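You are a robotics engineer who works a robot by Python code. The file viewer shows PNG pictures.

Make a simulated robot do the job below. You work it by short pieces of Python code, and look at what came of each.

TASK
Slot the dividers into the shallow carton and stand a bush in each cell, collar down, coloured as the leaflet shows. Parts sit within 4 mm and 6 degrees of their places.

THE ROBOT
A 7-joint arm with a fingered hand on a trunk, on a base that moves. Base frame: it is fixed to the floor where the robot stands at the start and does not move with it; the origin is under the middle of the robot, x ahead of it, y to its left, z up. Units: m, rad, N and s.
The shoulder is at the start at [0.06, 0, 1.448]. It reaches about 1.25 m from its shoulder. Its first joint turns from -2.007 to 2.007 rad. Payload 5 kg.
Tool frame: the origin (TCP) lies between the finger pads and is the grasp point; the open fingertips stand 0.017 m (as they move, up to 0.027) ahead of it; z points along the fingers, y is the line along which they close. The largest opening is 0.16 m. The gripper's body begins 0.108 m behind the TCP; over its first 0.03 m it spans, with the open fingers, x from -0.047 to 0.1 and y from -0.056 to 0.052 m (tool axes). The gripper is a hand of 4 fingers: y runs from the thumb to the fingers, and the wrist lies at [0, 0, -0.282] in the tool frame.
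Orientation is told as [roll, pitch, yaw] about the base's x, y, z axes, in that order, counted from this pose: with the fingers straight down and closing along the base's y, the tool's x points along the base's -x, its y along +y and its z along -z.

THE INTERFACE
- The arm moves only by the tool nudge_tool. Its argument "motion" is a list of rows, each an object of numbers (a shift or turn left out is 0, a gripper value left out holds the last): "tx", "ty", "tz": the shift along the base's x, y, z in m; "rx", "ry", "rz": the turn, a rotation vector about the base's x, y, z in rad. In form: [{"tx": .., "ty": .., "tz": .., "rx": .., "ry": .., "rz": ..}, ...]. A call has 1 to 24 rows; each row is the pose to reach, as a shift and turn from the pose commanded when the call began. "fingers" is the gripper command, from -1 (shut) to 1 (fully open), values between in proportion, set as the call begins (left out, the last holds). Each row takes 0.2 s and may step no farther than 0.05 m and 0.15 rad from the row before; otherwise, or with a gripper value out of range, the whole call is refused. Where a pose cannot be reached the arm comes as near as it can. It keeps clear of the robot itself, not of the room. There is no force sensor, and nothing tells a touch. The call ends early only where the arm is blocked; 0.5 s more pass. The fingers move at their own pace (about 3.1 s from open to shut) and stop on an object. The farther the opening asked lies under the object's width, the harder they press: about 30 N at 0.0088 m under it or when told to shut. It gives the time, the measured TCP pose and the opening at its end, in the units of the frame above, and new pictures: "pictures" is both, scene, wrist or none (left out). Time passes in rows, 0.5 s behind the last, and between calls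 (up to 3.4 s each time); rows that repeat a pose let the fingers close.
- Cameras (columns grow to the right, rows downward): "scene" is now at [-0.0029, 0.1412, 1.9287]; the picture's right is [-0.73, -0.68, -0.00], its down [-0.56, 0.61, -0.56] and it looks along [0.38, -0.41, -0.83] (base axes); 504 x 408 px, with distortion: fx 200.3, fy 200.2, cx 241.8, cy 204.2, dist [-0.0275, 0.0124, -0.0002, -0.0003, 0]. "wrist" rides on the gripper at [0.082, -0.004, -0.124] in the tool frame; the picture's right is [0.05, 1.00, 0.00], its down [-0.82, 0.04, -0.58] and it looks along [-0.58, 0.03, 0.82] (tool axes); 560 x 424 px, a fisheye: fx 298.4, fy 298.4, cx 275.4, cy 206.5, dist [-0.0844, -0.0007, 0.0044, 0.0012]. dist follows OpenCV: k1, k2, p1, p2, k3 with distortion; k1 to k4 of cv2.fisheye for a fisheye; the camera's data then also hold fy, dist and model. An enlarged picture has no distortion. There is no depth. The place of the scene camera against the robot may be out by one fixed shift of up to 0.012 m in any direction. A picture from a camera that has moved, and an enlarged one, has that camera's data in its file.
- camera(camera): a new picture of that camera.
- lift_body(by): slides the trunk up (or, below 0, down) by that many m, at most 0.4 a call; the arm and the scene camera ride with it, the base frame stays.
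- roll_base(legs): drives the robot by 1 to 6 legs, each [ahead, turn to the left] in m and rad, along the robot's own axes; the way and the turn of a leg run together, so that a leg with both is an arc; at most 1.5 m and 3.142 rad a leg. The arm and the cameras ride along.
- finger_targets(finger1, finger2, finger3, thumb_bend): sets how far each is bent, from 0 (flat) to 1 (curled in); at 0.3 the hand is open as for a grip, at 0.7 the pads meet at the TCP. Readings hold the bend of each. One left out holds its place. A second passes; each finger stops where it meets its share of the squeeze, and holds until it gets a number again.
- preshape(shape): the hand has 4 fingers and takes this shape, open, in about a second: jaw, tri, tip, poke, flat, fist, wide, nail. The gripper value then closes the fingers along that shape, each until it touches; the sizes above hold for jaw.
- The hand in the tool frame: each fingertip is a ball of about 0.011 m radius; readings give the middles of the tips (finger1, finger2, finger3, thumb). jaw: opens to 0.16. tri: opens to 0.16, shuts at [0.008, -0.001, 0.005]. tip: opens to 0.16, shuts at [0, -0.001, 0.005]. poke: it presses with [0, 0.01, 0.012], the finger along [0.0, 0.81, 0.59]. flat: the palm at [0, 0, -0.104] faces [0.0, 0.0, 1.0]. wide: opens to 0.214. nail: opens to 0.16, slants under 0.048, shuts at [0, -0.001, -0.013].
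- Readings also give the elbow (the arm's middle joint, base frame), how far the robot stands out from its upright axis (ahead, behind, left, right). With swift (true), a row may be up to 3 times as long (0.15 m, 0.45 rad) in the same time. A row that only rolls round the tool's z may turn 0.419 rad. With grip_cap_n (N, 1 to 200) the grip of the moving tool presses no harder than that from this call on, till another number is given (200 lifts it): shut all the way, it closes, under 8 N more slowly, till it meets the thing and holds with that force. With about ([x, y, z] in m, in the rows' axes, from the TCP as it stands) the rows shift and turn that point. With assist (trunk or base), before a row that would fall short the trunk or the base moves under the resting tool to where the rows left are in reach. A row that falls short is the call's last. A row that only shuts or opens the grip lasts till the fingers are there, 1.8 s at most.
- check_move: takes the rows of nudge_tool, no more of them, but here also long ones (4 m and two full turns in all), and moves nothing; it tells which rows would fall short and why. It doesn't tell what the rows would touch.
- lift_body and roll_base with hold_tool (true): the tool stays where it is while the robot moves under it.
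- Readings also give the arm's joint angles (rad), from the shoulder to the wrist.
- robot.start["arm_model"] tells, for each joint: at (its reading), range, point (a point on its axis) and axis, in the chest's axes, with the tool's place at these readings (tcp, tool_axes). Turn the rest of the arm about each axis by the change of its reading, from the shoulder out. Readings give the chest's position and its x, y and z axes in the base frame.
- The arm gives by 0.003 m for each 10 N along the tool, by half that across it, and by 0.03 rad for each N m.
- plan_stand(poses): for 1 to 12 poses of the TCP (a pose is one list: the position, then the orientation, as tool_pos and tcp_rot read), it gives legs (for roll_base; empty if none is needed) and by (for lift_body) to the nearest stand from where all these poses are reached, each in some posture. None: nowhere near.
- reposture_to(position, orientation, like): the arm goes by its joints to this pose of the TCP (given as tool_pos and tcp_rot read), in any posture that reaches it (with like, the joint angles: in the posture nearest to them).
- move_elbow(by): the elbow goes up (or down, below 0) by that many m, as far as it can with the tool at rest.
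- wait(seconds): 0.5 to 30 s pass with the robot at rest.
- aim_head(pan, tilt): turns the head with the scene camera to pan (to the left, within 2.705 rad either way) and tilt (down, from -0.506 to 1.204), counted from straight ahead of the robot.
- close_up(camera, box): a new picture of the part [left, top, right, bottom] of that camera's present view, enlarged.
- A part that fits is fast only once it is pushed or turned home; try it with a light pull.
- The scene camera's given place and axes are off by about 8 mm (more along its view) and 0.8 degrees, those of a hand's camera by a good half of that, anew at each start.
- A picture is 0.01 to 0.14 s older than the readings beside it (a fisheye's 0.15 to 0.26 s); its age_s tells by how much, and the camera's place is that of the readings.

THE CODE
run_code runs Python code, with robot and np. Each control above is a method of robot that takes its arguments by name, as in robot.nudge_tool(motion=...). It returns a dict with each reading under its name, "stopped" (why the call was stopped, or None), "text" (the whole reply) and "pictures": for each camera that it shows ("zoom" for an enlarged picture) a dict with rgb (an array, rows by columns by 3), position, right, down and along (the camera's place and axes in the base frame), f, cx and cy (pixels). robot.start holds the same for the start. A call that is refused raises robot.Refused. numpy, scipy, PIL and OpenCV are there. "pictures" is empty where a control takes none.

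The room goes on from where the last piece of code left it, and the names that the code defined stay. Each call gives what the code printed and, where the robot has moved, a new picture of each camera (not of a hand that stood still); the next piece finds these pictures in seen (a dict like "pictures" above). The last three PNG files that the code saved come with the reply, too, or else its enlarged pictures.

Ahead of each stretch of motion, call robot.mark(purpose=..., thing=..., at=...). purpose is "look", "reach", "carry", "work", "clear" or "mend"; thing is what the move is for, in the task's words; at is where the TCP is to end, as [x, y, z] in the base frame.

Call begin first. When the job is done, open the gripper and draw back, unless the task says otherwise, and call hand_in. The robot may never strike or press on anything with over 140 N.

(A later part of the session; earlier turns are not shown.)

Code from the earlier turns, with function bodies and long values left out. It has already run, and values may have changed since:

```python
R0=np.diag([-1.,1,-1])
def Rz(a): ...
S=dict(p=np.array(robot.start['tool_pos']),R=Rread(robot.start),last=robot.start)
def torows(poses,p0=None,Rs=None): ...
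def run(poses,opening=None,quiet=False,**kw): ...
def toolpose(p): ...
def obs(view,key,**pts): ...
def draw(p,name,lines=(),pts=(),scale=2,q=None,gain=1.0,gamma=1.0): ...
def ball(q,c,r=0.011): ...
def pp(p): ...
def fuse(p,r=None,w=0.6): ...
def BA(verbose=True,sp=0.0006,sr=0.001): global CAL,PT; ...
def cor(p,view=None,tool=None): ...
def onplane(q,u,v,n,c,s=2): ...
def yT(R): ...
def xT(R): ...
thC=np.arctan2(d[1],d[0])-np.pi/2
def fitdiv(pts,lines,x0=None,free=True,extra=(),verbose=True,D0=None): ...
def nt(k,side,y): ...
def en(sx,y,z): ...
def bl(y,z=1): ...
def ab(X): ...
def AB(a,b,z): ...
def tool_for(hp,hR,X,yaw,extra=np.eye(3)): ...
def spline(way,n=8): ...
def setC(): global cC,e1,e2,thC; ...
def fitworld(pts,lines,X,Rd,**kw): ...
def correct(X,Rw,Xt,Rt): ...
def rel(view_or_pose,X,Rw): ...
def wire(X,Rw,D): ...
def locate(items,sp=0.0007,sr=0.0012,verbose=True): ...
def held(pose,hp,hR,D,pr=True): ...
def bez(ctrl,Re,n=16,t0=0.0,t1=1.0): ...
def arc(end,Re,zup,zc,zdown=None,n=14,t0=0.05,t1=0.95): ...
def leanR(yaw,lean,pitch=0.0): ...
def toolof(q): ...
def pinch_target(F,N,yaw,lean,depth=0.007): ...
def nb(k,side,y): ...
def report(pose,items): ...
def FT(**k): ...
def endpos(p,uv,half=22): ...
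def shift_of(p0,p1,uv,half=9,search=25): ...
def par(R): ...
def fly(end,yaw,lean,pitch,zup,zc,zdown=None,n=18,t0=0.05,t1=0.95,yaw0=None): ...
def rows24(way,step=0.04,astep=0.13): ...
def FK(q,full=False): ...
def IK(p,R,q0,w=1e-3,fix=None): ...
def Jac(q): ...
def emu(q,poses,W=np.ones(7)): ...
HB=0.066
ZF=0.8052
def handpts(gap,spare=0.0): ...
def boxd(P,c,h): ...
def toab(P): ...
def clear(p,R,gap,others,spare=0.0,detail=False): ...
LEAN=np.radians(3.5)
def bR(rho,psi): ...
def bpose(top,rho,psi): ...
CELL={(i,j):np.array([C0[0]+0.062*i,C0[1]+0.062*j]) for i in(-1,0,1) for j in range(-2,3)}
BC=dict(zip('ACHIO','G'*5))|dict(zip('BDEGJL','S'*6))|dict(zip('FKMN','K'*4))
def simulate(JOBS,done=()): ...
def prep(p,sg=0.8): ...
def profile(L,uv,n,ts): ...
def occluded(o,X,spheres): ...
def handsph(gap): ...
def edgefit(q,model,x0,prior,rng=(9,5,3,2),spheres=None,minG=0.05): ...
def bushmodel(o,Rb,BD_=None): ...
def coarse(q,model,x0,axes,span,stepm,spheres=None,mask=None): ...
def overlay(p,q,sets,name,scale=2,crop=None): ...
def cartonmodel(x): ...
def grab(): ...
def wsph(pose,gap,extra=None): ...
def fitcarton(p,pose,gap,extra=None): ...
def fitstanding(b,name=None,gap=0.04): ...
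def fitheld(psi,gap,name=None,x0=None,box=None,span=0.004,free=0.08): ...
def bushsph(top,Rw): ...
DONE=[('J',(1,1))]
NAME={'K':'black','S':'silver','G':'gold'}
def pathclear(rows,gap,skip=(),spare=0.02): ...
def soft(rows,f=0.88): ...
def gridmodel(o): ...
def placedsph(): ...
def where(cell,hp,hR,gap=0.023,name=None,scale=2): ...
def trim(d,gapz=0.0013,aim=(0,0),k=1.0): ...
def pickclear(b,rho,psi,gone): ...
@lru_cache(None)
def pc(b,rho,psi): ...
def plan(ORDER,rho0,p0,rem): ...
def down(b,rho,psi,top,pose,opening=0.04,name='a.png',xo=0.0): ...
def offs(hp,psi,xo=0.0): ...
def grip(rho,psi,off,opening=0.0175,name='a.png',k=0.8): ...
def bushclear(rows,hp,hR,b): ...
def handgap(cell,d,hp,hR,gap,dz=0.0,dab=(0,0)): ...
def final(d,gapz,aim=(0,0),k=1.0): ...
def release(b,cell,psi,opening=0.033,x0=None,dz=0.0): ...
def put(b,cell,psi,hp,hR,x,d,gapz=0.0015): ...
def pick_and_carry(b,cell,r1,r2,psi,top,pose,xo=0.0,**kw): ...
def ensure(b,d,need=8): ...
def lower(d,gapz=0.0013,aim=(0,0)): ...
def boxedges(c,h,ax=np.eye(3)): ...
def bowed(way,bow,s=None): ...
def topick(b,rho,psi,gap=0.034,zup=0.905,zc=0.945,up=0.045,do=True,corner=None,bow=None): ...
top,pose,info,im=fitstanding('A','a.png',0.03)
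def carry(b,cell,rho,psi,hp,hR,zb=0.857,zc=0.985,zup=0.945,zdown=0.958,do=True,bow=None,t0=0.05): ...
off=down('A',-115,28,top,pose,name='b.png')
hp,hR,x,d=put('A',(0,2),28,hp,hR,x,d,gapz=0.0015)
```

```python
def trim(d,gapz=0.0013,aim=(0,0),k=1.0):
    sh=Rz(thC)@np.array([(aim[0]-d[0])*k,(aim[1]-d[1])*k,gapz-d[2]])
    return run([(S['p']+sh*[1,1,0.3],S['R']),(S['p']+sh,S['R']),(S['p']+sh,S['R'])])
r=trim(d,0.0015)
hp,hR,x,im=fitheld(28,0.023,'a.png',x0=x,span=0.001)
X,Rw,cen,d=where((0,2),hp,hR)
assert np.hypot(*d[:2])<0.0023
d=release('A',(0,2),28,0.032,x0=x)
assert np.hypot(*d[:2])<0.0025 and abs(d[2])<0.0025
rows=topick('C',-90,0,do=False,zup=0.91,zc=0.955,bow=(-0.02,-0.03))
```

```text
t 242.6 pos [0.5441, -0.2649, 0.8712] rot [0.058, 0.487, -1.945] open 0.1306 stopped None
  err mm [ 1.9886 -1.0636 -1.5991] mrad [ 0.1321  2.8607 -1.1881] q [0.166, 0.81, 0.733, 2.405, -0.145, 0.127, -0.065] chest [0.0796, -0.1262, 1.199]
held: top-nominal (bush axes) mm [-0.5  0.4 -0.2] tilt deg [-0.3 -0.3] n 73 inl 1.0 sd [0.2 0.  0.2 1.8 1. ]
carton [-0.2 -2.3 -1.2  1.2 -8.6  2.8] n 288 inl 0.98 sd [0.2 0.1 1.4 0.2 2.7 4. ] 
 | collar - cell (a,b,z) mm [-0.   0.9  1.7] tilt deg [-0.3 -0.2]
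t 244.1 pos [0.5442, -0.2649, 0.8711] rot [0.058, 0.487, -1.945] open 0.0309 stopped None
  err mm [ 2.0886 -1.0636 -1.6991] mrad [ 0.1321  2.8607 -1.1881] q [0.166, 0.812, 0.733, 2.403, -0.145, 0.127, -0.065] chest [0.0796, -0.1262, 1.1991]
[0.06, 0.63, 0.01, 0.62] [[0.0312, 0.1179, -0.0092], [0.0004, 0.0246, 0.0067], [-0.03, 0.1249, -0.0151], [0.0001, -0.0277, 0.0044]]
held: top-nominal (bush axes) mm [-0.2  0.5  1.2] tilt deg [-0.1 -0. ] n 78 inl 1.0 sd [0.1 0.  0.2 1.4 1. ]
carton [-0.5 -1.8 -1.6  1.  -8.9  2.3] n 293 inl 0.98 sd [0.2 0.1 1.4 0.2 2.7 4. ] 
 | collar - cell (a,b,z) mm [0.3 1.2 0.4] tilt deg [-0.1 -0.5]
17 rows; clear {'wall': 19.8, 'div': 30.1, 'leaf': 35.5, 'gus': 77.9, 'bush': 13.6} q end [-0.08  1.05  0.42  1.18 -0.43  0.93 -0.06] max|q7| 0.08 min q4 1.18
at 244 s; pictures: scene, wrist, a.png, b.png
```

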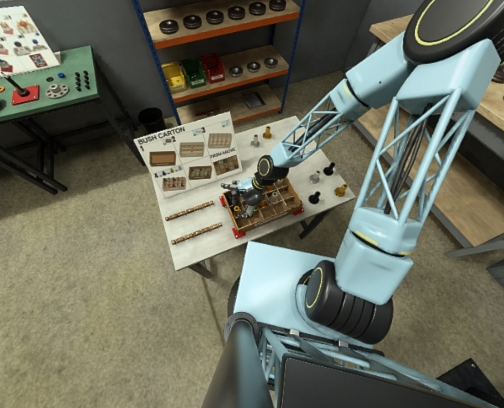

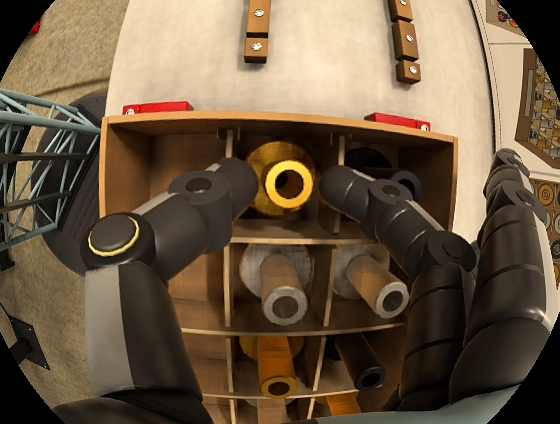

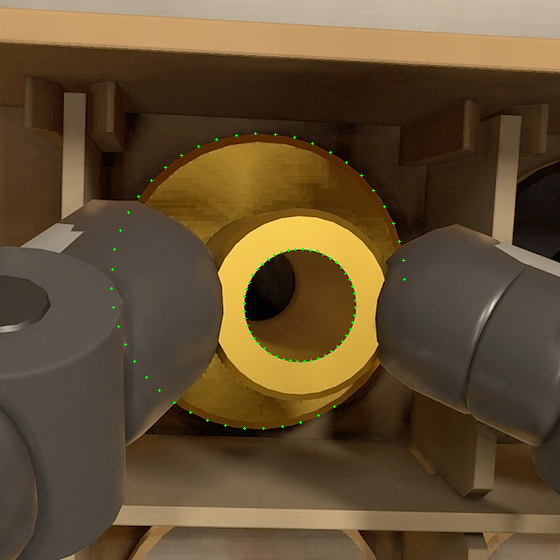

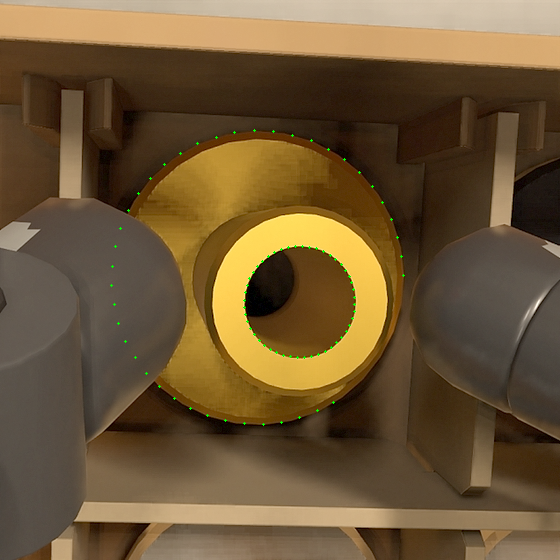

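```python
r=topick('C',-90,0,zup=0.91,zc=0.955,bow=(-0.02,-0.03))
top,pose,info,im=fitstanding('C','a.png',0.032)
```

```text
17 rows; clear {'wall': 19.8, 'div': 30.1, 'leaf': 35.5, 'gus': 77.9, 'bush': 13.6} q end [-0.08  1.05  0.42  1.18 -0.43  0.93 -0.06] max|q7| 0.08 min q4 1.18
t 247.9 pos [0.7705, -0.7332, 0.9115] rot [0.06, 0.006, -1.971] open 0.031 stopped None
  err mm [-1.7236 -2.1747  0.3443] mrad [ 5.9492 -1.3371  0.0339] q [-0.082, 1.049, 0.403, 1.18, -0.408, 0.934, -0.079] chest [0.0802, -0.1263, 1.1977]
C seen minus stored mm [ 1.2 -1.4 -0.1] n 113 inl 0.97
at 248 s; pictures: scene, wrist, a.png
```

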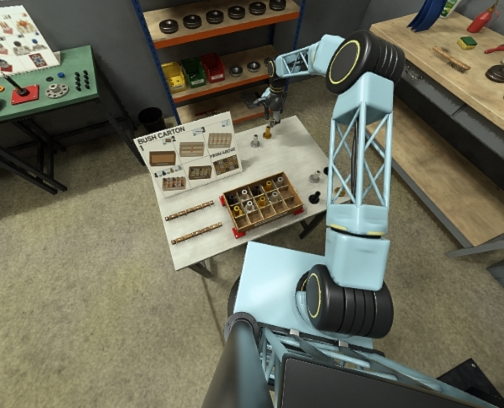

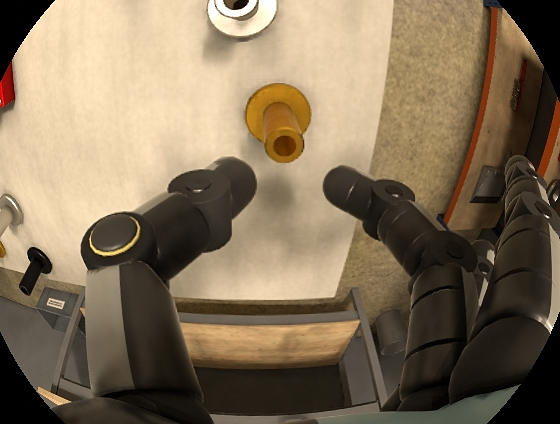

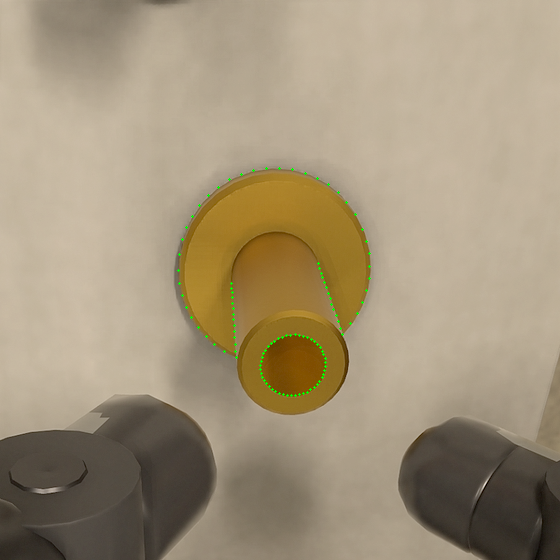

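```python
hp,hR,x,d=pick_and_carry('C',(0,-2),-90,-90,0,top,pose,zc=0.985,zdown=0.964)
bd=S['last']['bend']
for sp in (0.0,max(bd[0],bd[2])): print(sp,pathclear([(S['p']-Rz(thC)@d+[0,0,0.001],S['R'])],0.031,('C',),sp))
```

```text
t 248.9 pos [0.7751, -0.7328, 0.8646] rot [0.062, -0.008, -1.973] open 0.0384 stopped None
  err mm [ 0.0105 -2.7202 -2.0524] mrad [-2.3568  1.9117 -2.5614] q [-0.105, 1.105, 0.377, 1.166, -0.422, 0.88, -0.065] chest [0.0803, -0.1261, 1.1977]
held: top-nominal (bush axes) mm [ 0.6 -2.6 -0.9] tilt deg [0. 0.] n 109 inl 0.98 sd [0.1 0.  0.2 1.  1.8]
t 250.2 pos [0.7743, -0.7303, 0.8661] rot [0.063, -0.008, -1.972] open 0.0209 stopped None
  err mm [ 0.9212 -1.4956 -2.4961] mrad [-2.7476  0.9897 -1.5549] q [-0.103, 1.1, 0.377, 1.176, -0.422, 0.874, -0.061] chest [0.0802, -0.1262, 1.1976]
[0.11, 0.66, 0.1, 0.65]
t 251.1 tips [[0.0304, 0.1248, -0.0164], [-0.0001, 0.0188, 0.0061], [-0.0301, 0.1262, -0.0167], [0.0002, -0.0227, 0.0034]] [0.01, 0.66, 0.0, 0.65] None
tips apart 0.0415
held: top-nominal (bush axes) mm [-1.1  0.6 -0.6] tilt deg [0.2 0. ] n 95 inl 0.98 sd [0.2 0.  0.3 1.  2. ]
18 rows; hand {'wall': 40.2, 'div': 55.3, 'leaf': 107.3, 'gus': 171.5, 'bush': 45.1} collar (20.0, 7.3) q end [ 0.06  0.47  0.34  2.37 -0.47  0.29  0.08] max|q7| 0.08
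t 255.0 pos [0.4502, -0.4877, 0.9203] rot [0.059, -0.001, -1.971] open 0.1377 stopped None
  err mm [ 1.1293 -0.4837 -1.1228] mrad [-0.108   2.3113  0.0296] q [0.052, 0.48, 0.332, 2.37, -0.473, 0.286, 0.091] chest [0.0794, -0.1259, 1.1978]
[0.01, 0.66, 0.0, 0.65]
held: top-nominal (bush axes) mm [-1.2  0.7 -0.3] tilt deg [0.5 0.8] n 97 inl 0.99 sd [0.2 0.  0.2 1.  2. ]
carton [ 1.2 -2.5 -2.7 -1.6  1.  -1. ] n 272 inl 1.0 sd [0.3 0.2 2.  0.4 4.  4.9] 
 | collar - cell (a,b,z) mm [-1.8  4.8 51.8] tilt deg [ 0.7 -0.7]
0.0 {'wall': np.float64(15.6), 'div': np.float64(4.2), 'leaf': np.float64(141.9), 'gus': np.float64(203.4), 'bush': np.float64(6.2)}
0.01 {'wall': np.float64(15.6), 'div': np.float64(4.2), 'leaf': np.float64(142.2), 'gus': np.float64(204.2), 'bush': np.float64(6.2)}
at 255 s; pictures: scene, wrist, b.png, a.png
```

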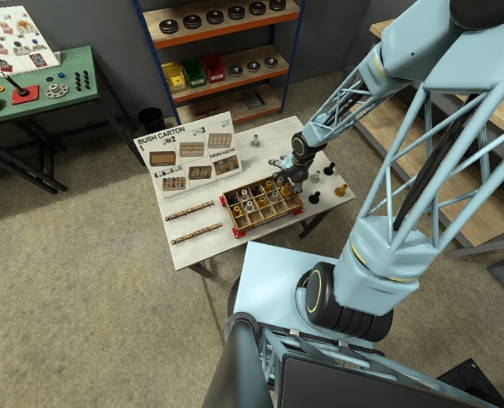

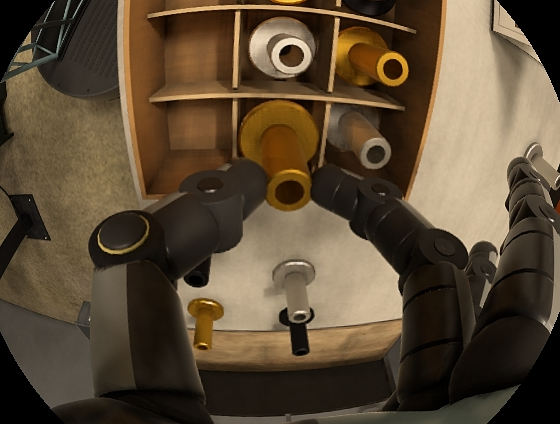

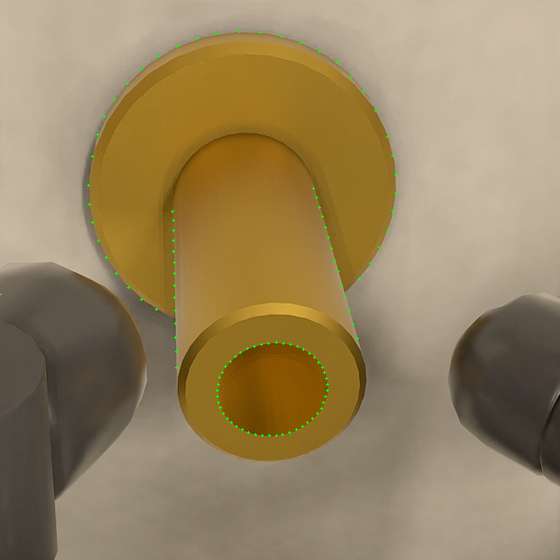

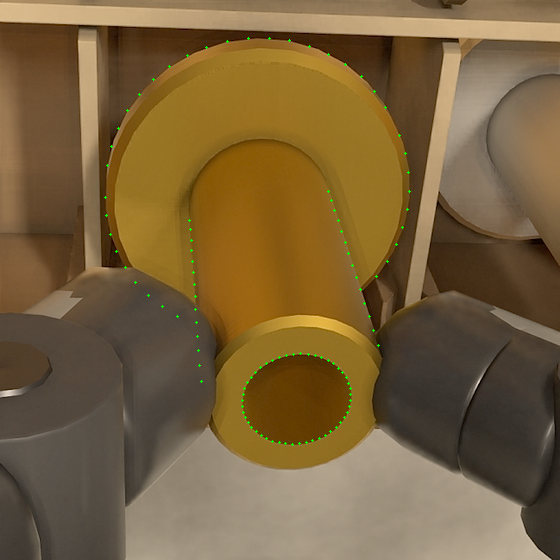

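```python
def put(b,cell,psi,hp,hR,x,d,gapz=0.0015,aim=(0,0)):
    assert np.abs(d[:2]).max()<0.008 and 0.046<d[2]<0.057
    r=lower(d,gapz,aim)
    hp2,hR2,x2,im=fitheld(psi,0.023,'a.png',x0=x,span=0.001)
    moved=np.linalg.norm(hp2-hp); print('moved in the pinch mm',round(moved*1000,1)); assert moved<0.002
    X,Rw,cen,d=where(cell,hp2,hR2); print(handgap(cell,d,hp2,hR2,0.033)); return hp2,hR2,x2,d
hp,hR,x,d=put('C',(0,-2),0,hp,hR,x,d,gapz=0.002,aim=(-0.001,0.0003))
```

```text
t 256.6 pos [0.4492, -0.4944, 0.8713] rot [0.061, -0.001, -1.971] open 0.1377 stopped None
  err mm [ 1.1886 -2.7486 -0.3195] mrad [-0.8873  0.4693  0.0306] q [-0.049, 0.583, 0.206, 2.356, -0.532, 0.18, 0.14] chest [0.0792, -0.1258, 1.1978]
held: top-nominal (bush axes) mm [-1.2  0.7 -0.3] tilt deg [0.5 0.3] n 84 inl 0.99 sd [0.2 0.  0.3 1.1 2.6]
moved in the pinch mm 0.1
carton [-0.4 -3.3 -3.  -0.5 -0.  -1.6] n 221 inl 0.99 sd [0.3 0.2 2.  0.3 3.5 3.4] 
 | collar - cell (a,b,z) mm [ 2.  -1.1  1.9] tilt deg [ 0.7 -0.2]
{'finger': 18.4, 'thumb': 15.6, 'spare': 18.4}
at 257 s; pictures: scene, wrist, a.png
```

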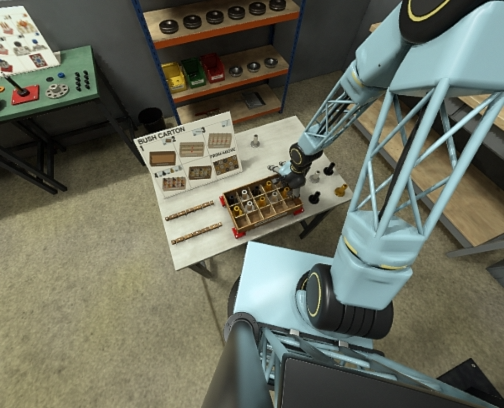

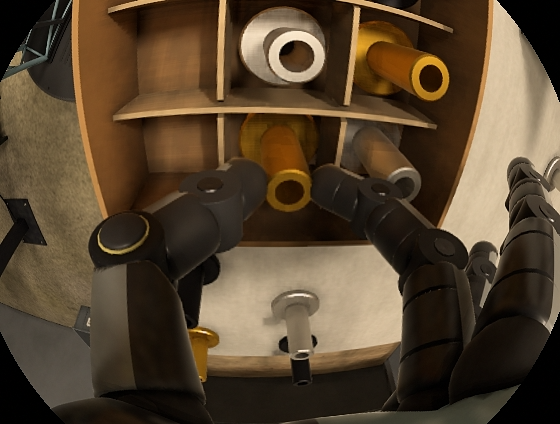

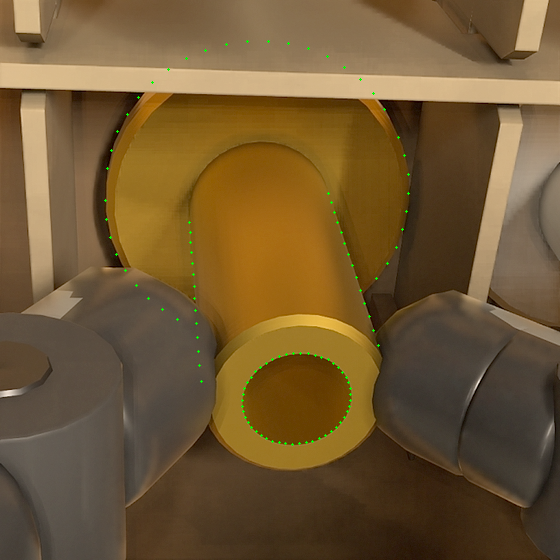

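```python
r=trim(d,0.0014,k=0.9)
hp,hR,x,im=fitheld(0,0.023,'a.png',x0=x,span=0.001)
X,Rw,cen,d=where((0,-2),hp,hR)
assert np.hypot(*d[:2])<0.0023
d=release('C',(0,-2),0,0.032,x0=x)
assert np.hypot(*d[:2])<0.0025 and abs(d[2])<0.0025
gone=[k for k,c in DONE]
for r1 in (-75,-60,-45): print(r1,pickclear('B',r1,28,gone)); rows=topick('B',r1,28,do=False,zup=0.91,zc=0.955)
rows=topick('B',-45,28,do=False,zup=0.91,zc=0.955)
print(robot.check_move(motion=torows(rows))['text'])
```

```text
t 257.2 pos [0.4481, -0.493, 0.8709] rot [0.061, -0.002, -1.971] open 0.1377 stopped None
  err mm [ 1.3254 -2.9605 -0.184 ] mrad [-1.8082  0.8589  0.0306] q [-0.054, 0.583, 0.201, 2.361, -0.534, 0.173, 0.141] chest [0.0792, -0.1258, 1.1978]
held: top-nominal (bush axes) mm [-1.1  0.6 -0.5] tilt deg [-0.1 -0.3] n 78 inl 1.0 sd [0.2 0.  0.3 1.1 2.7]
carton [-0.2 -3.4 -2.5 -0.3  3.4 -1. ] n 232 inl 0.94 sd [0.3 0.2 2.  0.3 3.4 3.3] 
 | collar - cell (a,b,z) mm [ 0.8 -1.4  1.3] tilt deg [-0.   0.5]
t 258.4 pos [0.4476, -0.4927, 0.8694] rot [0.06, -0.001, -1.971] open 0.0327 stopped None
  err mm [ 0.8254 -2.6605 -1.684 ] mrad [-0.4976  1.3903  0.0301] q [-0.056, 0.586, 0.199, 2.36, -0.534, 0.173, 0.141] chest [0.0791, -0.1258, 1.1978]
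[0.01, 0.62, 0.01, 0.62] [[0.0302, 0.1254, -0.0165], [0.0006, 0.0265, 0.0058], [-0.0299, 0.1252, -0.0146], [-0.0008, -0.0293, 0.0035]]
held: top-nominal (bush axes) mm [-1.1  0.7 -1.9] tilt deg [-0.1 -0.2] n 93 inl 0.98 sd [0.2 0.  0.2 1.1 2.3]
carton [-0.6 -3.5 -2.2  0.1  6.8 -0.4] n 245 inl 0.89 sd [0.3 0.2 2.  0.3 3.3 3.3] 
 | collar - cell (a,b,z) mm [ 0.7 -1.4  1.8] tilt deg [0.  0.7]
-75 (np.float64(0.10505320412033523), 'leaf')
13 rows; clear {'wall': 21.2, 'div': 27.5, 'leaf': 81.5, 'gus': 118.4, 'bush': 11.7} q end [ 0.09  1.22  0.73  1.08 -0.26  1.22 -0.45] max|q7| 0.45 min q4 1.08
-60 (np.float64(0.08175050444909295), 'gus')
13 rows; clear {'wall': 21.3, 'div': 27.9, 'leaf': 64.7, 'gus': 96.6, 'bush': 12.0} q end [ 0.02  1.28  0.75  0.93 -0.33  1.4  -0.66] max|q7| 0.66 min q4 0.93
-45 (np.float64(0.05919555408342468), 'gus')
14 rows; clear {'wall': 20.9, 'div': 26.7, 'leaf': 47.6, 'gus': 67.4, 'bush': 11.1} q end [-0.05  1.33  0.76  0.78 -0.41  1.56 -0.88] max|q7| 0.88 min q4 0.78
14 rows; clear {'wall': 20.9, 'div': 26.7, 'leaf': 47.6, 'gus': 67.4, 'bush': 11.1} q end [-0.05  1.33  0.76  0.78 -0.41  1.56 -0.88] max|q7| 0.88 min q4 0.78
every row is in reach
fingertips at the last pose, as now bent (base frame): [[0.887, -0.577, 0.944], [0.804, -0.628, 0.905], [0.909, -0.625, 0.915], [0.753, -0.65, 0.904]]
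at 258 s; pictures: scene, wrist, a.png, b.png
```

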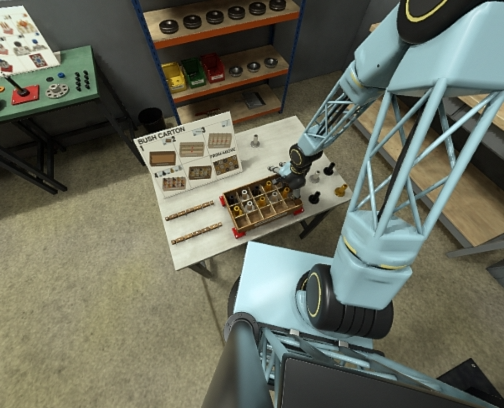

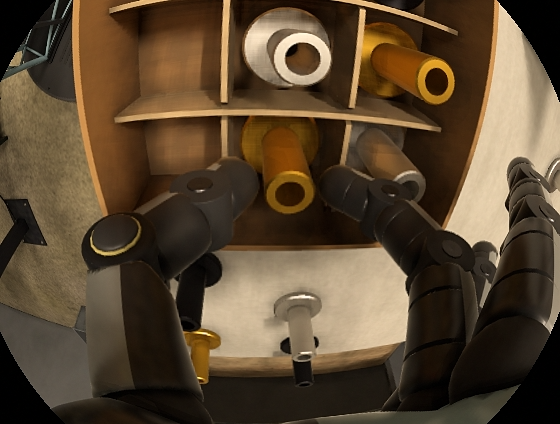

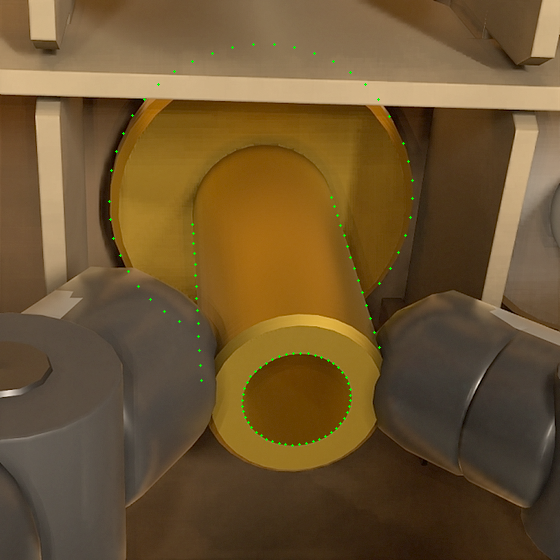

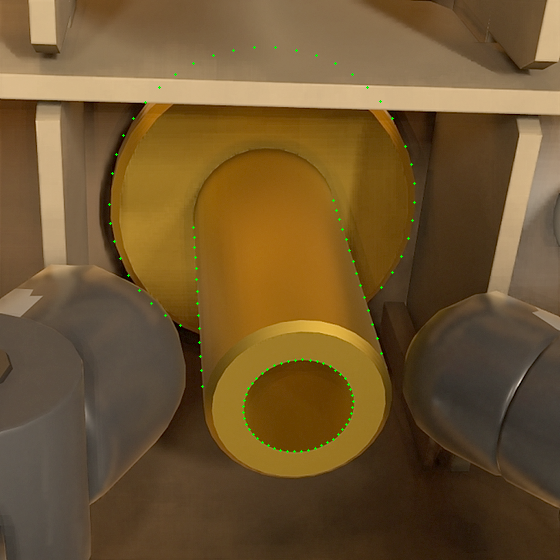

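```python
r=topick('B',-72,28,zup=0.91,zc=0.955)
top,pose,info,im=fitstanding('B','a.png',0.032)
```

```text
13 rows; clear {'wall': 21.2, 'div': 27.6, 'leaf': 78.0, 'gus': 114.5, 'bush': 11.8} q end [ 0.07  1.23  0.74  1.05 -0.27  1.26 -0.49] max|q7| 0.49 min q4 1.05
t 261.5 pos [0.7796, -0.641, 0.909] rot [0.055, 0.488, -1.631] open 0.0327 stopped None
  err mm [ 0.6434 -1.2328 -1.5748] mrad [0.3959 5.3474 0.0604] q [0.047, 1.22, 0.675, 1.035, -0.215, 1.257, -0.524] chest [0.0795, -0.1258, 1.198]
B seen minus stored mm [-0.4 -0.5  0.4] n 78 inl 0.97
at 261 s; pictures: scene, wrist, a.png
```

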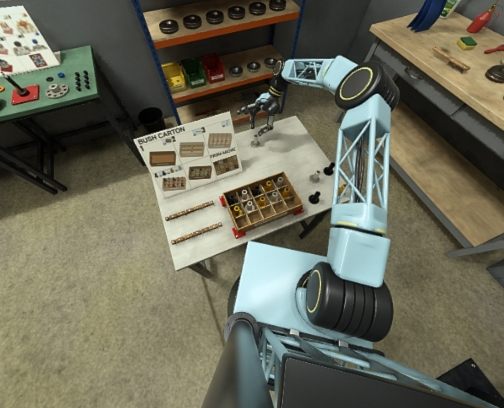

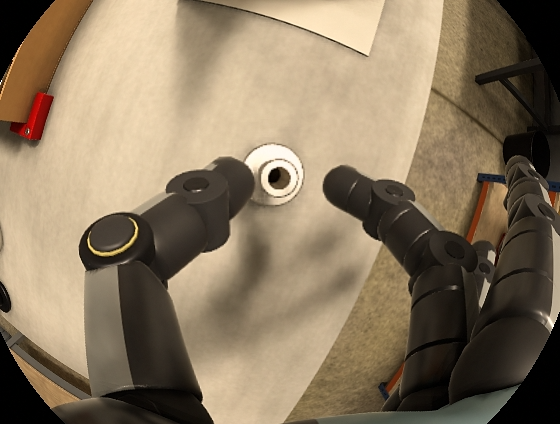

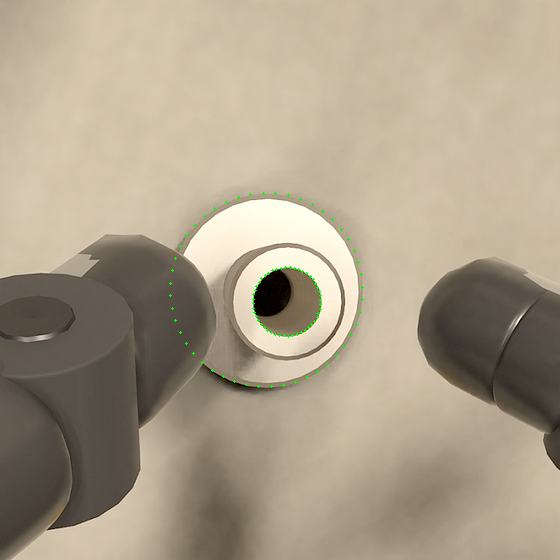

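```python
hp,hR,x,d=pick_and_carry('B',(-1,2),-72,-45,28,top,pose,xo=0.0022,zc=0.985,zdown=0.966,bow=(-0.02,-0.03),t0=0.15)
bd=S['last']['bend']
for sp in (0.0,max(bd[0],bd[2])): print(sp,pathclear([(S['p']-Rz(thC)@d+[0,0,0.002],S['R'])],0.027,('B',),sp))
```

```text
t 262.5 pos [0.7792, -0.6409, 0.8674] rot [0.069, 0.489, -1.624] open 0.0398 stopped None
  err mm [ 0.9953  0.329  -1.3079] mrad [ 1.9629 -1.9628  0.4267] q [0.045, 1.269, 0.663, 1.028, -0.222, 1.211, -0.55] chest [0.0794, -0.1259, 1.198]
held: top-nominal (bush axes) mm [2.2 0.2 2.7] tilt deg [ 0.3 -0.2] n 75 inl 1.0 sd [0.2 0.  0.3 1.8 1.1]
t 264.6 pos [0.7786, -0.6419, 0.8668] rot [0.07, 0.488, -1.626] open 0.0217 stopped None
  err mm [ 0.2556 -0.6411 -0.9618] mrad [ 0.914  -2.7925 -2.0408] q [0.045, 1.271, 0.663, 1.03, -0.222, 1.21, -0.55] chest [0.0793, -0.1259, 1.198]
[0.22, 0.67, 0.19, 0.64]
t 265.5 tips [[0.0298, 0.123, -0.0135], [-0.0001, 0.0183, 0.0056], [-0.0298, 0.1245, -0.015], [-0.0004, -0.0218, 0.0029]] [0.03, 0.67, 0.02, 0.64] None
tips apart 0.0401
held: top-nominal (bush axes) mm [ 2.   0.3 -0.5] tilt deg [ 0.4 -0.1] n 71 inl 0.99 sd [0.2 0.  0.3 2.4 1.2]
20 rows; hand {'wall': 32.0, 'div': 55.5, 'leaf': 11.7, 'gus': 81.1, 'bush': 45.7} collar (19.3, 7.5) q end [ 0.17  0.74  0.84  2.33 -0.26  0.62 -0.55] max|q7| 0.6
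Traceback (most recent call last):
  File "code145", line 1, in <module>
    hp,hR,x,d=pick_and_carry('B',(-1,2),-72,-45,28,top,pose,xo=0.0022,zc=0.985,zdown=0.966,bow=(-0.02,-0.03),t0=0.15)
              ~~~~~~~~~~~~~~^^^^^^^^^^^^^^^^^^^^^^^^^^^^^^^^^^^^^^^^^^^^^^^^^^^^^^^^^^^^^^^^^^^^^^^^^^^^^^^^^^^^^^^^^
  File "code121", line 7, in pick_and_carry
    r=carry(b,cell,r2,psi,hp,hR,**dict(dict(zc=0.99,zdown=0.966),**kw))
  File "code136", line 8, in carry
    assert min(hc.values())>8 and hc['leaf']>12 and min(bc)>6 and np.abs(Q[:,6]).max()<2.9
           ^^^^^^^^^^^^^^^^^^^^^^^^^^^^^^^^^^^^^^^^^^^^^^^^^^^^^^^^^^^^^^^^^^^^^^^^^^^^^^^
AssertionError
at 266 s; pictures: scene, wrist, b.png
```

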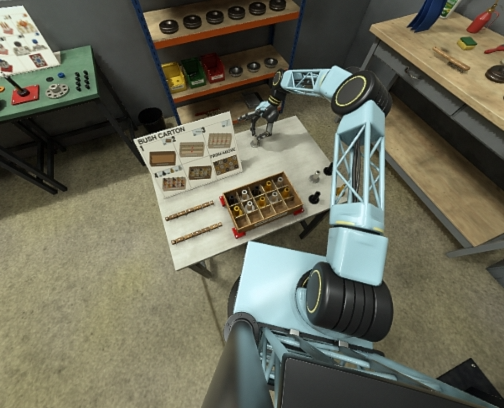

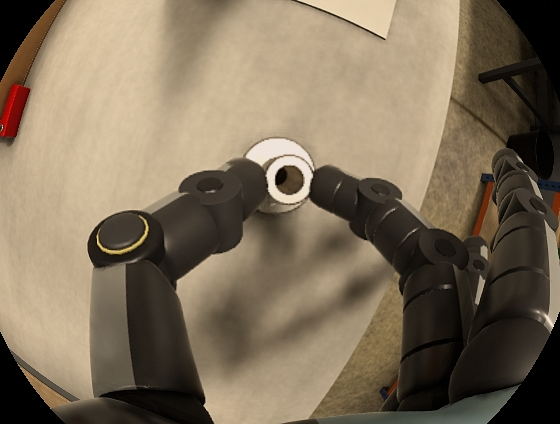

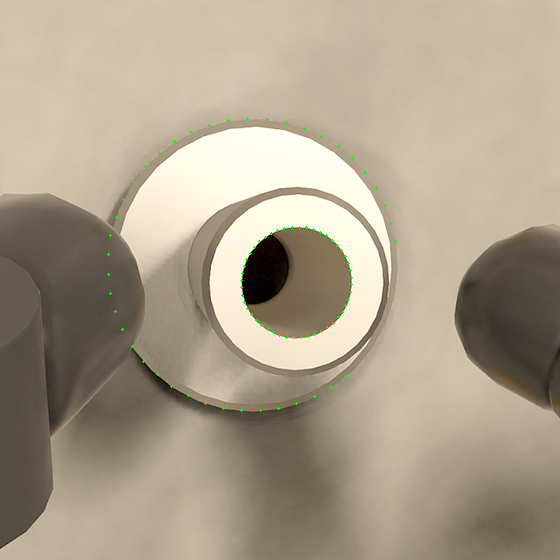

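```python
hp,hR,x,im=fitheld(28,0.023)
rows=carry('B',(-1,2),-45,28,hp,hR,zc=0.985,zdown=0.966,do=False,bow=(-0.04,-0.055),t0=0.3)
assert pathclear(rows,0.023,('B',))['leaf']>30
r=carry('B',(-1,2),-45,28,hp,hR,zc=0.985,zdown=0.966,bow=(-0.04,-0.055),t0=0.3)
hp,hR,x,im=fitheld(28,0.023,'a.png')
X,Rw,cen,d=where((-1,2),hp,hR,name='b.png')
bd=S['last']['bend']
for sp in (0.0,max(bd[0],bd[2])): print(sp,pathclear([(S['p']-Rz(thC)@d+[0,0,0.002],S['R'])],0.027,('B',),sp))
```

```text
held: top-nominal (bush axes) mm [ 2.   0.3 -0.4] tilt deg [ 0.4 -0.1] n 72 inl 0.99 sd [0.2 0.  0.3 2.4 1.2]
21 rows; hand {'wall': 32.0, 'div': 55.5, 'leaf': 38.4, 'gus': 106.0, 'bush': 45.7} collar (19.8, 7.5) q end [ 0.17  0.74  0.84  2.33 -0.26  0.62 -0.55] max|q7| 0.62
21 rows; hand {'wall': 32.0, 'div': 55.5, 'leaf': 38.4, 'gus': 106.0, 'bush': 45.7} collar (19.8, 7.5) q end [ 0.17  0.74  0.84  2.33 -0.26  0.62 -0.55] max|q7| 0.62
t 270.0 pos [0.4899, -0.2495, 0.9199] rot [0.058, 0.489, -1.159] open 0.1367 stopped None
  err mm [-0.9608 -1.1359 -1.1055] mrad [-0.0975  2.9167 -0.5836] q [0.166, 0.754, 0.838, 2.323, -0.278, 0.618, -0.538] chest [0.0793, -0.1258, 1.1975]
[0.01, 0.67, 0.0, 0.65]
held: top-nominal (bush axes) mm [ 2.1  0.5 -0.3] tilt deg [ 0.7 -0.6] n 75 inl 1.0 sd [0.1 0.  0.2 1.6 1. ]
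carton [-0.5 -2.9 -4.3  0.1  0.8  8.6] n 320 inl 0.98 sd [0.2 0.2 1.3 0.3 3.5 4.1] 
 | collar - cell (a,b,z) mm [ 3.2 -5.1 49.8] tilt deg [-0.3  1. ]
0.0 {'wall': np.float64(1.5), 'div': np.float64(7.5), 'leaf': np.float64(157.8), 'gus': np.float64(233.8), 'bush': np.float64(14.2)}
0.01 {'wall': np.float64(1.5), 'div': np.float64(7.5), 'leaf': np.float64(158.4), 'gus': np.float64(234.8), 'bush': np.float64(14.2)}
at 270 s; pictures: scene, wrist, a.png, b.png
```

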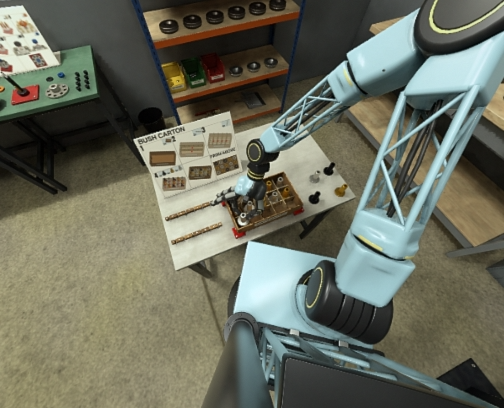

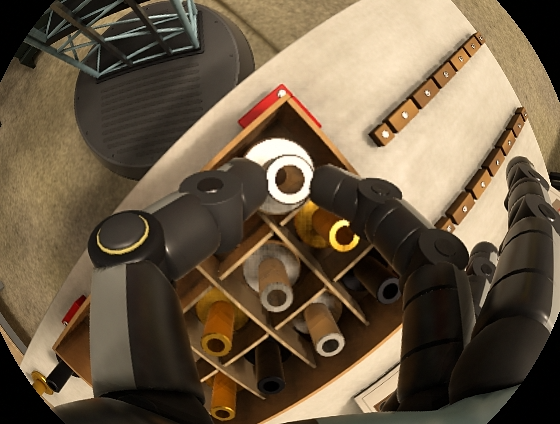

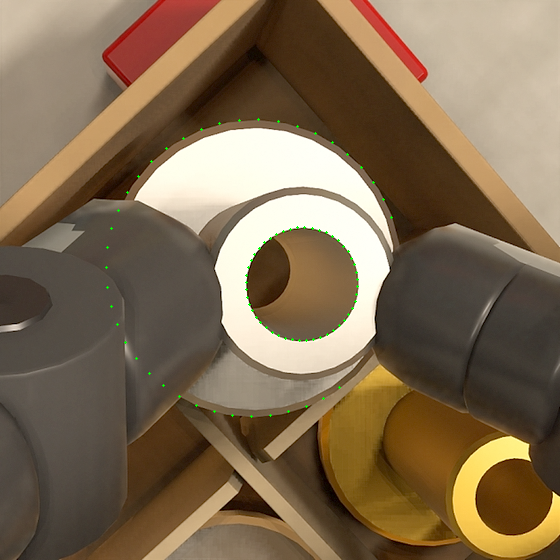

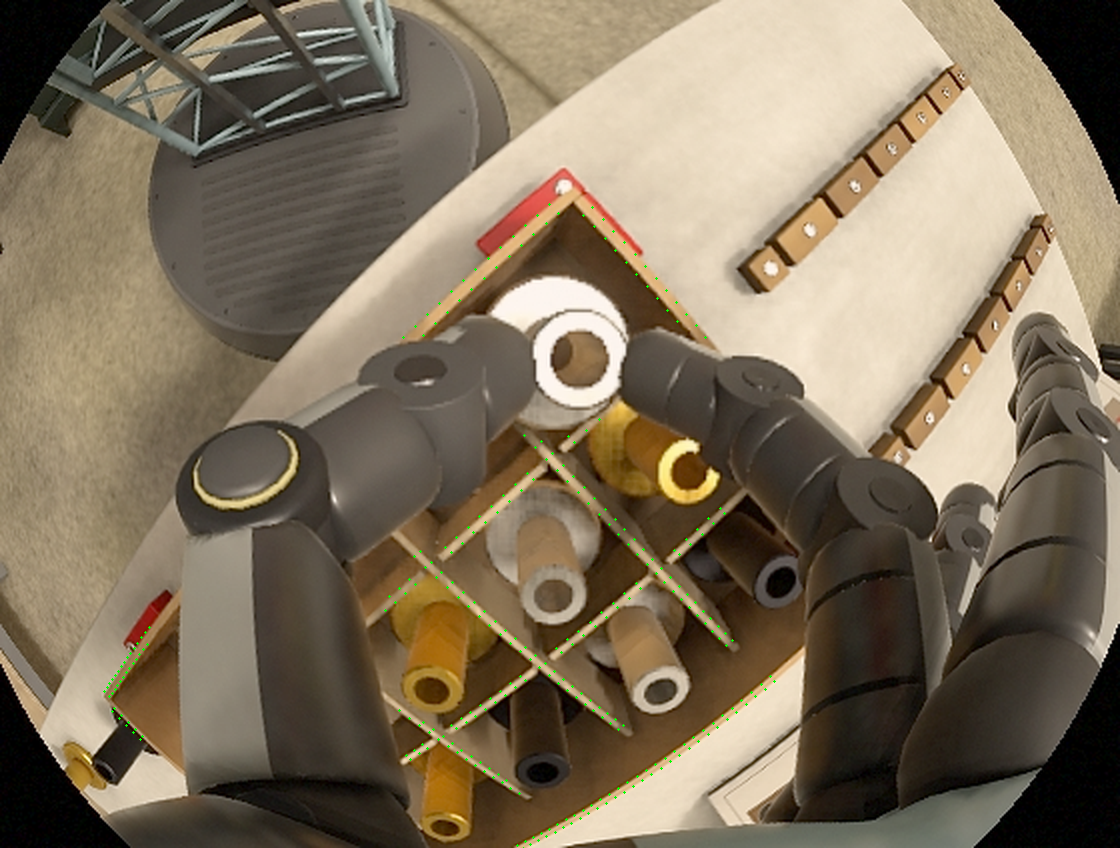

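```python
r=lower(d,gapz=0.016,aim=(-0.001,0.0002))
hp,hR,x,im=fitheld(28,0.023,'a.png',x0=x,span=0.001)
X,Rw,cen,d=where((-1,2),hp,hR); print(handgap((-1,2),d,hp,hR,0.023))
for z in (0.003,0.002): print(z,handgap((-1,2),np.r_[0.0007,-0.0007,z],hp,hR,0.023),handgap((-1,2),np.r_[0.0007,-0.0007,z],hp,hR,0.028))
```

```text
t 271.5 pos [0.4878, -0.243, 0.8854] rot [0.058, 0.489, -1.159] open 0.1367 stopped None
  err mm [-1.289  -1.1024 -1.7587] mrad [-0.0975  2.9167 -0.5836] q [0.106, 0.808, 0.77, 2.327, -0.319, 0.546, -0.518] chest [0.0793, -0.1258, 1.1975]
held: top-nominal (bush axes) mm [ 2.1  0.5 -0.3] tilt deg [ 0.7 -0.5] n 74 inl 1.0 sd [0.1 0.  0.2 1.5 1. ]
carton [-0.5 -2.6 -4.  -0.4  2.6  7.6] n 295 inl 0.98 sd [0.1 0.2 1.1 0.3 3.4 3.8] 
 | collar - cell (a,b,z) mm [-1.4 -0.9 15.4] tilt deg [-0.2  1.1]
{'finger': 7.5, 'thumb': 2.9, 'spare': 13.6}
0.003 {'finger': 2.8, 'thumb': 3.3, 'spare': 5.0} {'finger': 1.8, 'thumb': 2.0, 'spare': 5.0}
0.002 {'finger': 2.2, 'thumb': 2.7, 'spare': 4.6} {'finger': 1.2, 'thumb': 1.4, 'spare': 4.6}
at 272 s; pictures: scene, wrist, a.png
```

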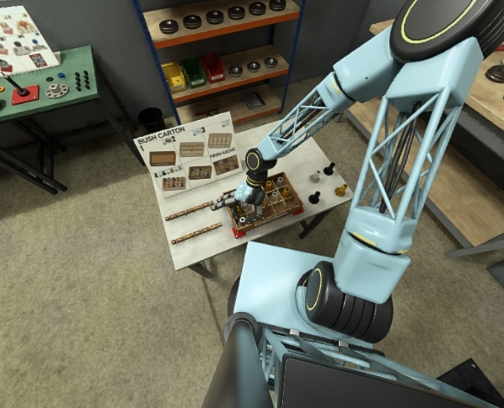

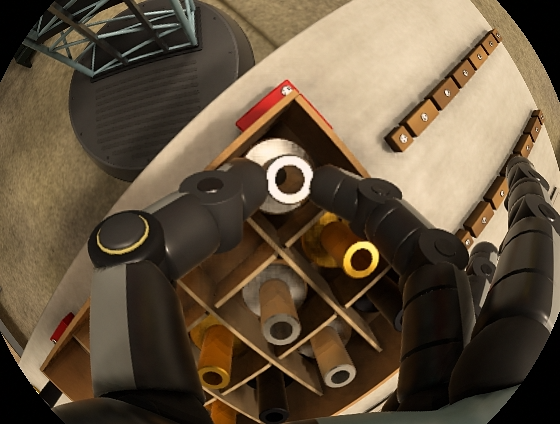

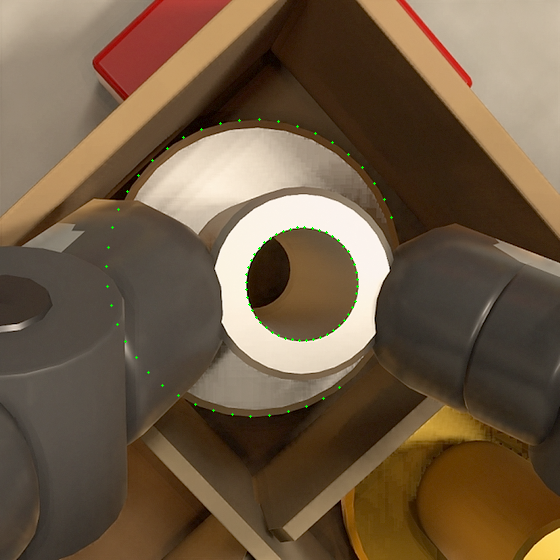

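```python
r=run(final(d,0.0028,(0.0007,-0.0011)))
hp,hR,x,im=fitheld(28,0.023,'a.png',x0=x,span=0.001)
X,Rw,cen,d=where((-1,2),hp,hR); g_=handgap((-1,2),d,hp,hR,0.028); print(handgap((-1,2),d,hp,hR,0.023),g_)
assert np.hypot(*d[:2])<0.0024 and min(g_.values())>0.3 and d[2]<0.004
d=release('B',(-1,2),28,0.0268,x0=x,dz=0.0006 if min(g_.values())>1.2 else 0.0001)
gone=[k for k,c in DONE]; print([(r1,round(pickclear('L',r1,0,gone)[0]*1000),pickclear('L',r1,0,gone)[1]) for r1 in (-45,-30,-20,-10,0)])
```

```text
t 272.5 pos [0.4901, -0.2432, 0.8732] rot [0.058, 0.487, -1.159] open 0.1367 stopped None
  err mm [-0.8526 -0.3328 -1.3765] mrad [-1.93    2.1157 -0.5863] q [0.089, 0.831, 0.747, 2.316, -0.333, 0.531, -0.517] chest [0.0791, -0.1257, 1.1975]
held: top-nominal (bush axes) mm [ 2.1  0.5 -0.3] tilt deg [ 0.7 -0.6] n 75 inl 1.0 sd [0.1 0.  0.2 1.6 1. ]
carton [-1.8 -1.8 -4.   0.1  2.1  7.9] n 265 inl 0.99 sd [0.1 0.2 1.2 0.3 4.  4. ] 
 | collar - cell (a,b,z) mm [ 2.4 -0.8  3.3] tilt deg [-0.3  1.2]
{'finger': 3.0, 'thumb': 4.8, 'spare': 5.2} {'finger': 2.0, 'thumb': 3.5, 'spare': 5.2}
Traceback (most recent call last):
  File "code148", line 4, in <module>
    assert np.hypot(*d[:2])<0.0024 and min(g_.values())>0.3 and d[2]<0.004
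           ^^^^^^^^^^^^^^^^^^^^^^^^^^^^^^^^^^^^^^^^^^^^^^^^^^^^^^^^^^^^^^^
AssertionError
at 273 s; pictures: scene, wrist, a.png
```

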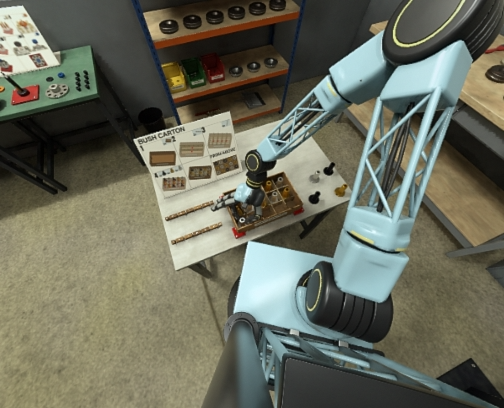

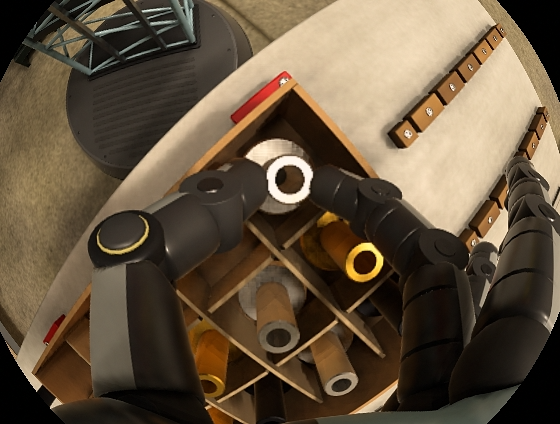

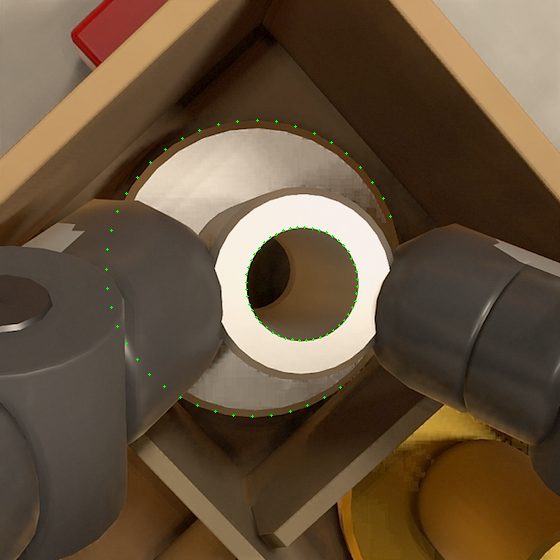

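```python
r=trim(d,0.0023,aim=(0.0009,-0.001))
hp,hR,x,im=fitheld(28,0.023,'a.png',x0=x,span=0.001)
X,Rw,cen,d=where((-1,2),hp,hR); g_=handgap((-1,2),d,hp,hR,0.028); print(handgap((-1,2),d,hp,hR,0.023),g_)
assert np.hypot(*d[:2])<0.0024 and min(g_.values())>0.2 and d[2]<0.004
d=release('B',(-1,2),28,0.0268,x0=x,dz=0.0001)
gone=[k for k,c in DONE]; print([(r1,round(pickclear('L',r1,0,gone)[0]*1000),pickclear('L',r1,0,gone)[1]) for r1 in (-45,-30,-20,-10,0)])
```

```text
t 273.2 pos [0.4883, -0.2435, 0.8728] rot [0.058, 0.487, -1.159] open 0.1367 stopped None
  err mm [-1.2197 -1.0158 -0.7731] mrad [-1.93    2.1157 -0.5863] q [0.089, 0.831, 0.745, 2.32, -0.335, 0.525, -0.517] chest [0.0791, -0.1258, 1.1975]
held: top-nominal (bush axes) mm [ 2.1  0.5 -0.2] tilt deg [ 0.7 -0.4] n 74 inl 1.0 sd [0.1 0.  0.2 1.6 1. ]
carton [-1.2 -2.4 -3.8  0.4  1.7  8.2] n 257 inl 0.99 sd [0.1 0.2 1.2 0.3 4.1 4. ] 
 | collar - cell (a,b,z) mm [ 0.5 -0.6  1.6] tilt deg [-0.2  1. ]
{'finger': 2.0, 'thumb': 2.4, 'spare': 4.4} {'finger': 0.9, 'thumb': 1.1, 'spare': 4.4}
t 274.7 pos [0.4886, -0.2434, 0.8725] rot [0.058, 0.487, -1.159] open 0.0277 stopped None
  err mm [-0.9197 -0.9158 -0.9731] mrad [-1.93    2.1157 -0.5863] q [0.087, 0.833, 0.745, 2.32, -0.335, 0.525, -0.517] chest [0.0792, -0.1258, 1.1975]
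[0.01, 0.66, 0.0, 0.63] [[0.0293, 0.1248, -0.016], [0.0003, 0.0207, 0.0047], [-0.0302, 0.1272, -0.0175], [-0.0003, -0.0249, 0.0028]]
held: top-nominal (bush axes) mm [ 2.4 -0.4  2. ] tilt deg [-0.2  0. ] n 78 inl 1.0 sd [0.1 0.  0.2 1.4 1. ]
carton [-0.6 -1.9 -3.7  0.6  2.   7.6] n 262 inl 0.99 sd [0.1 0.2 1.2 0.3 3.9 4. ] 
 | collar - cell (a,b,z) mm [-0.5 -0.3 -1.1] tilt deg [-0.5  0.1]
[(-45, 37, 'wall'), (-30, 24, 'wall'), (-20, 20, 'wall'), (-10, 19, 'wall'), (0, 22, 'wall')]
at 275 s; pictures: scene, wrist, a.png, b.png
```

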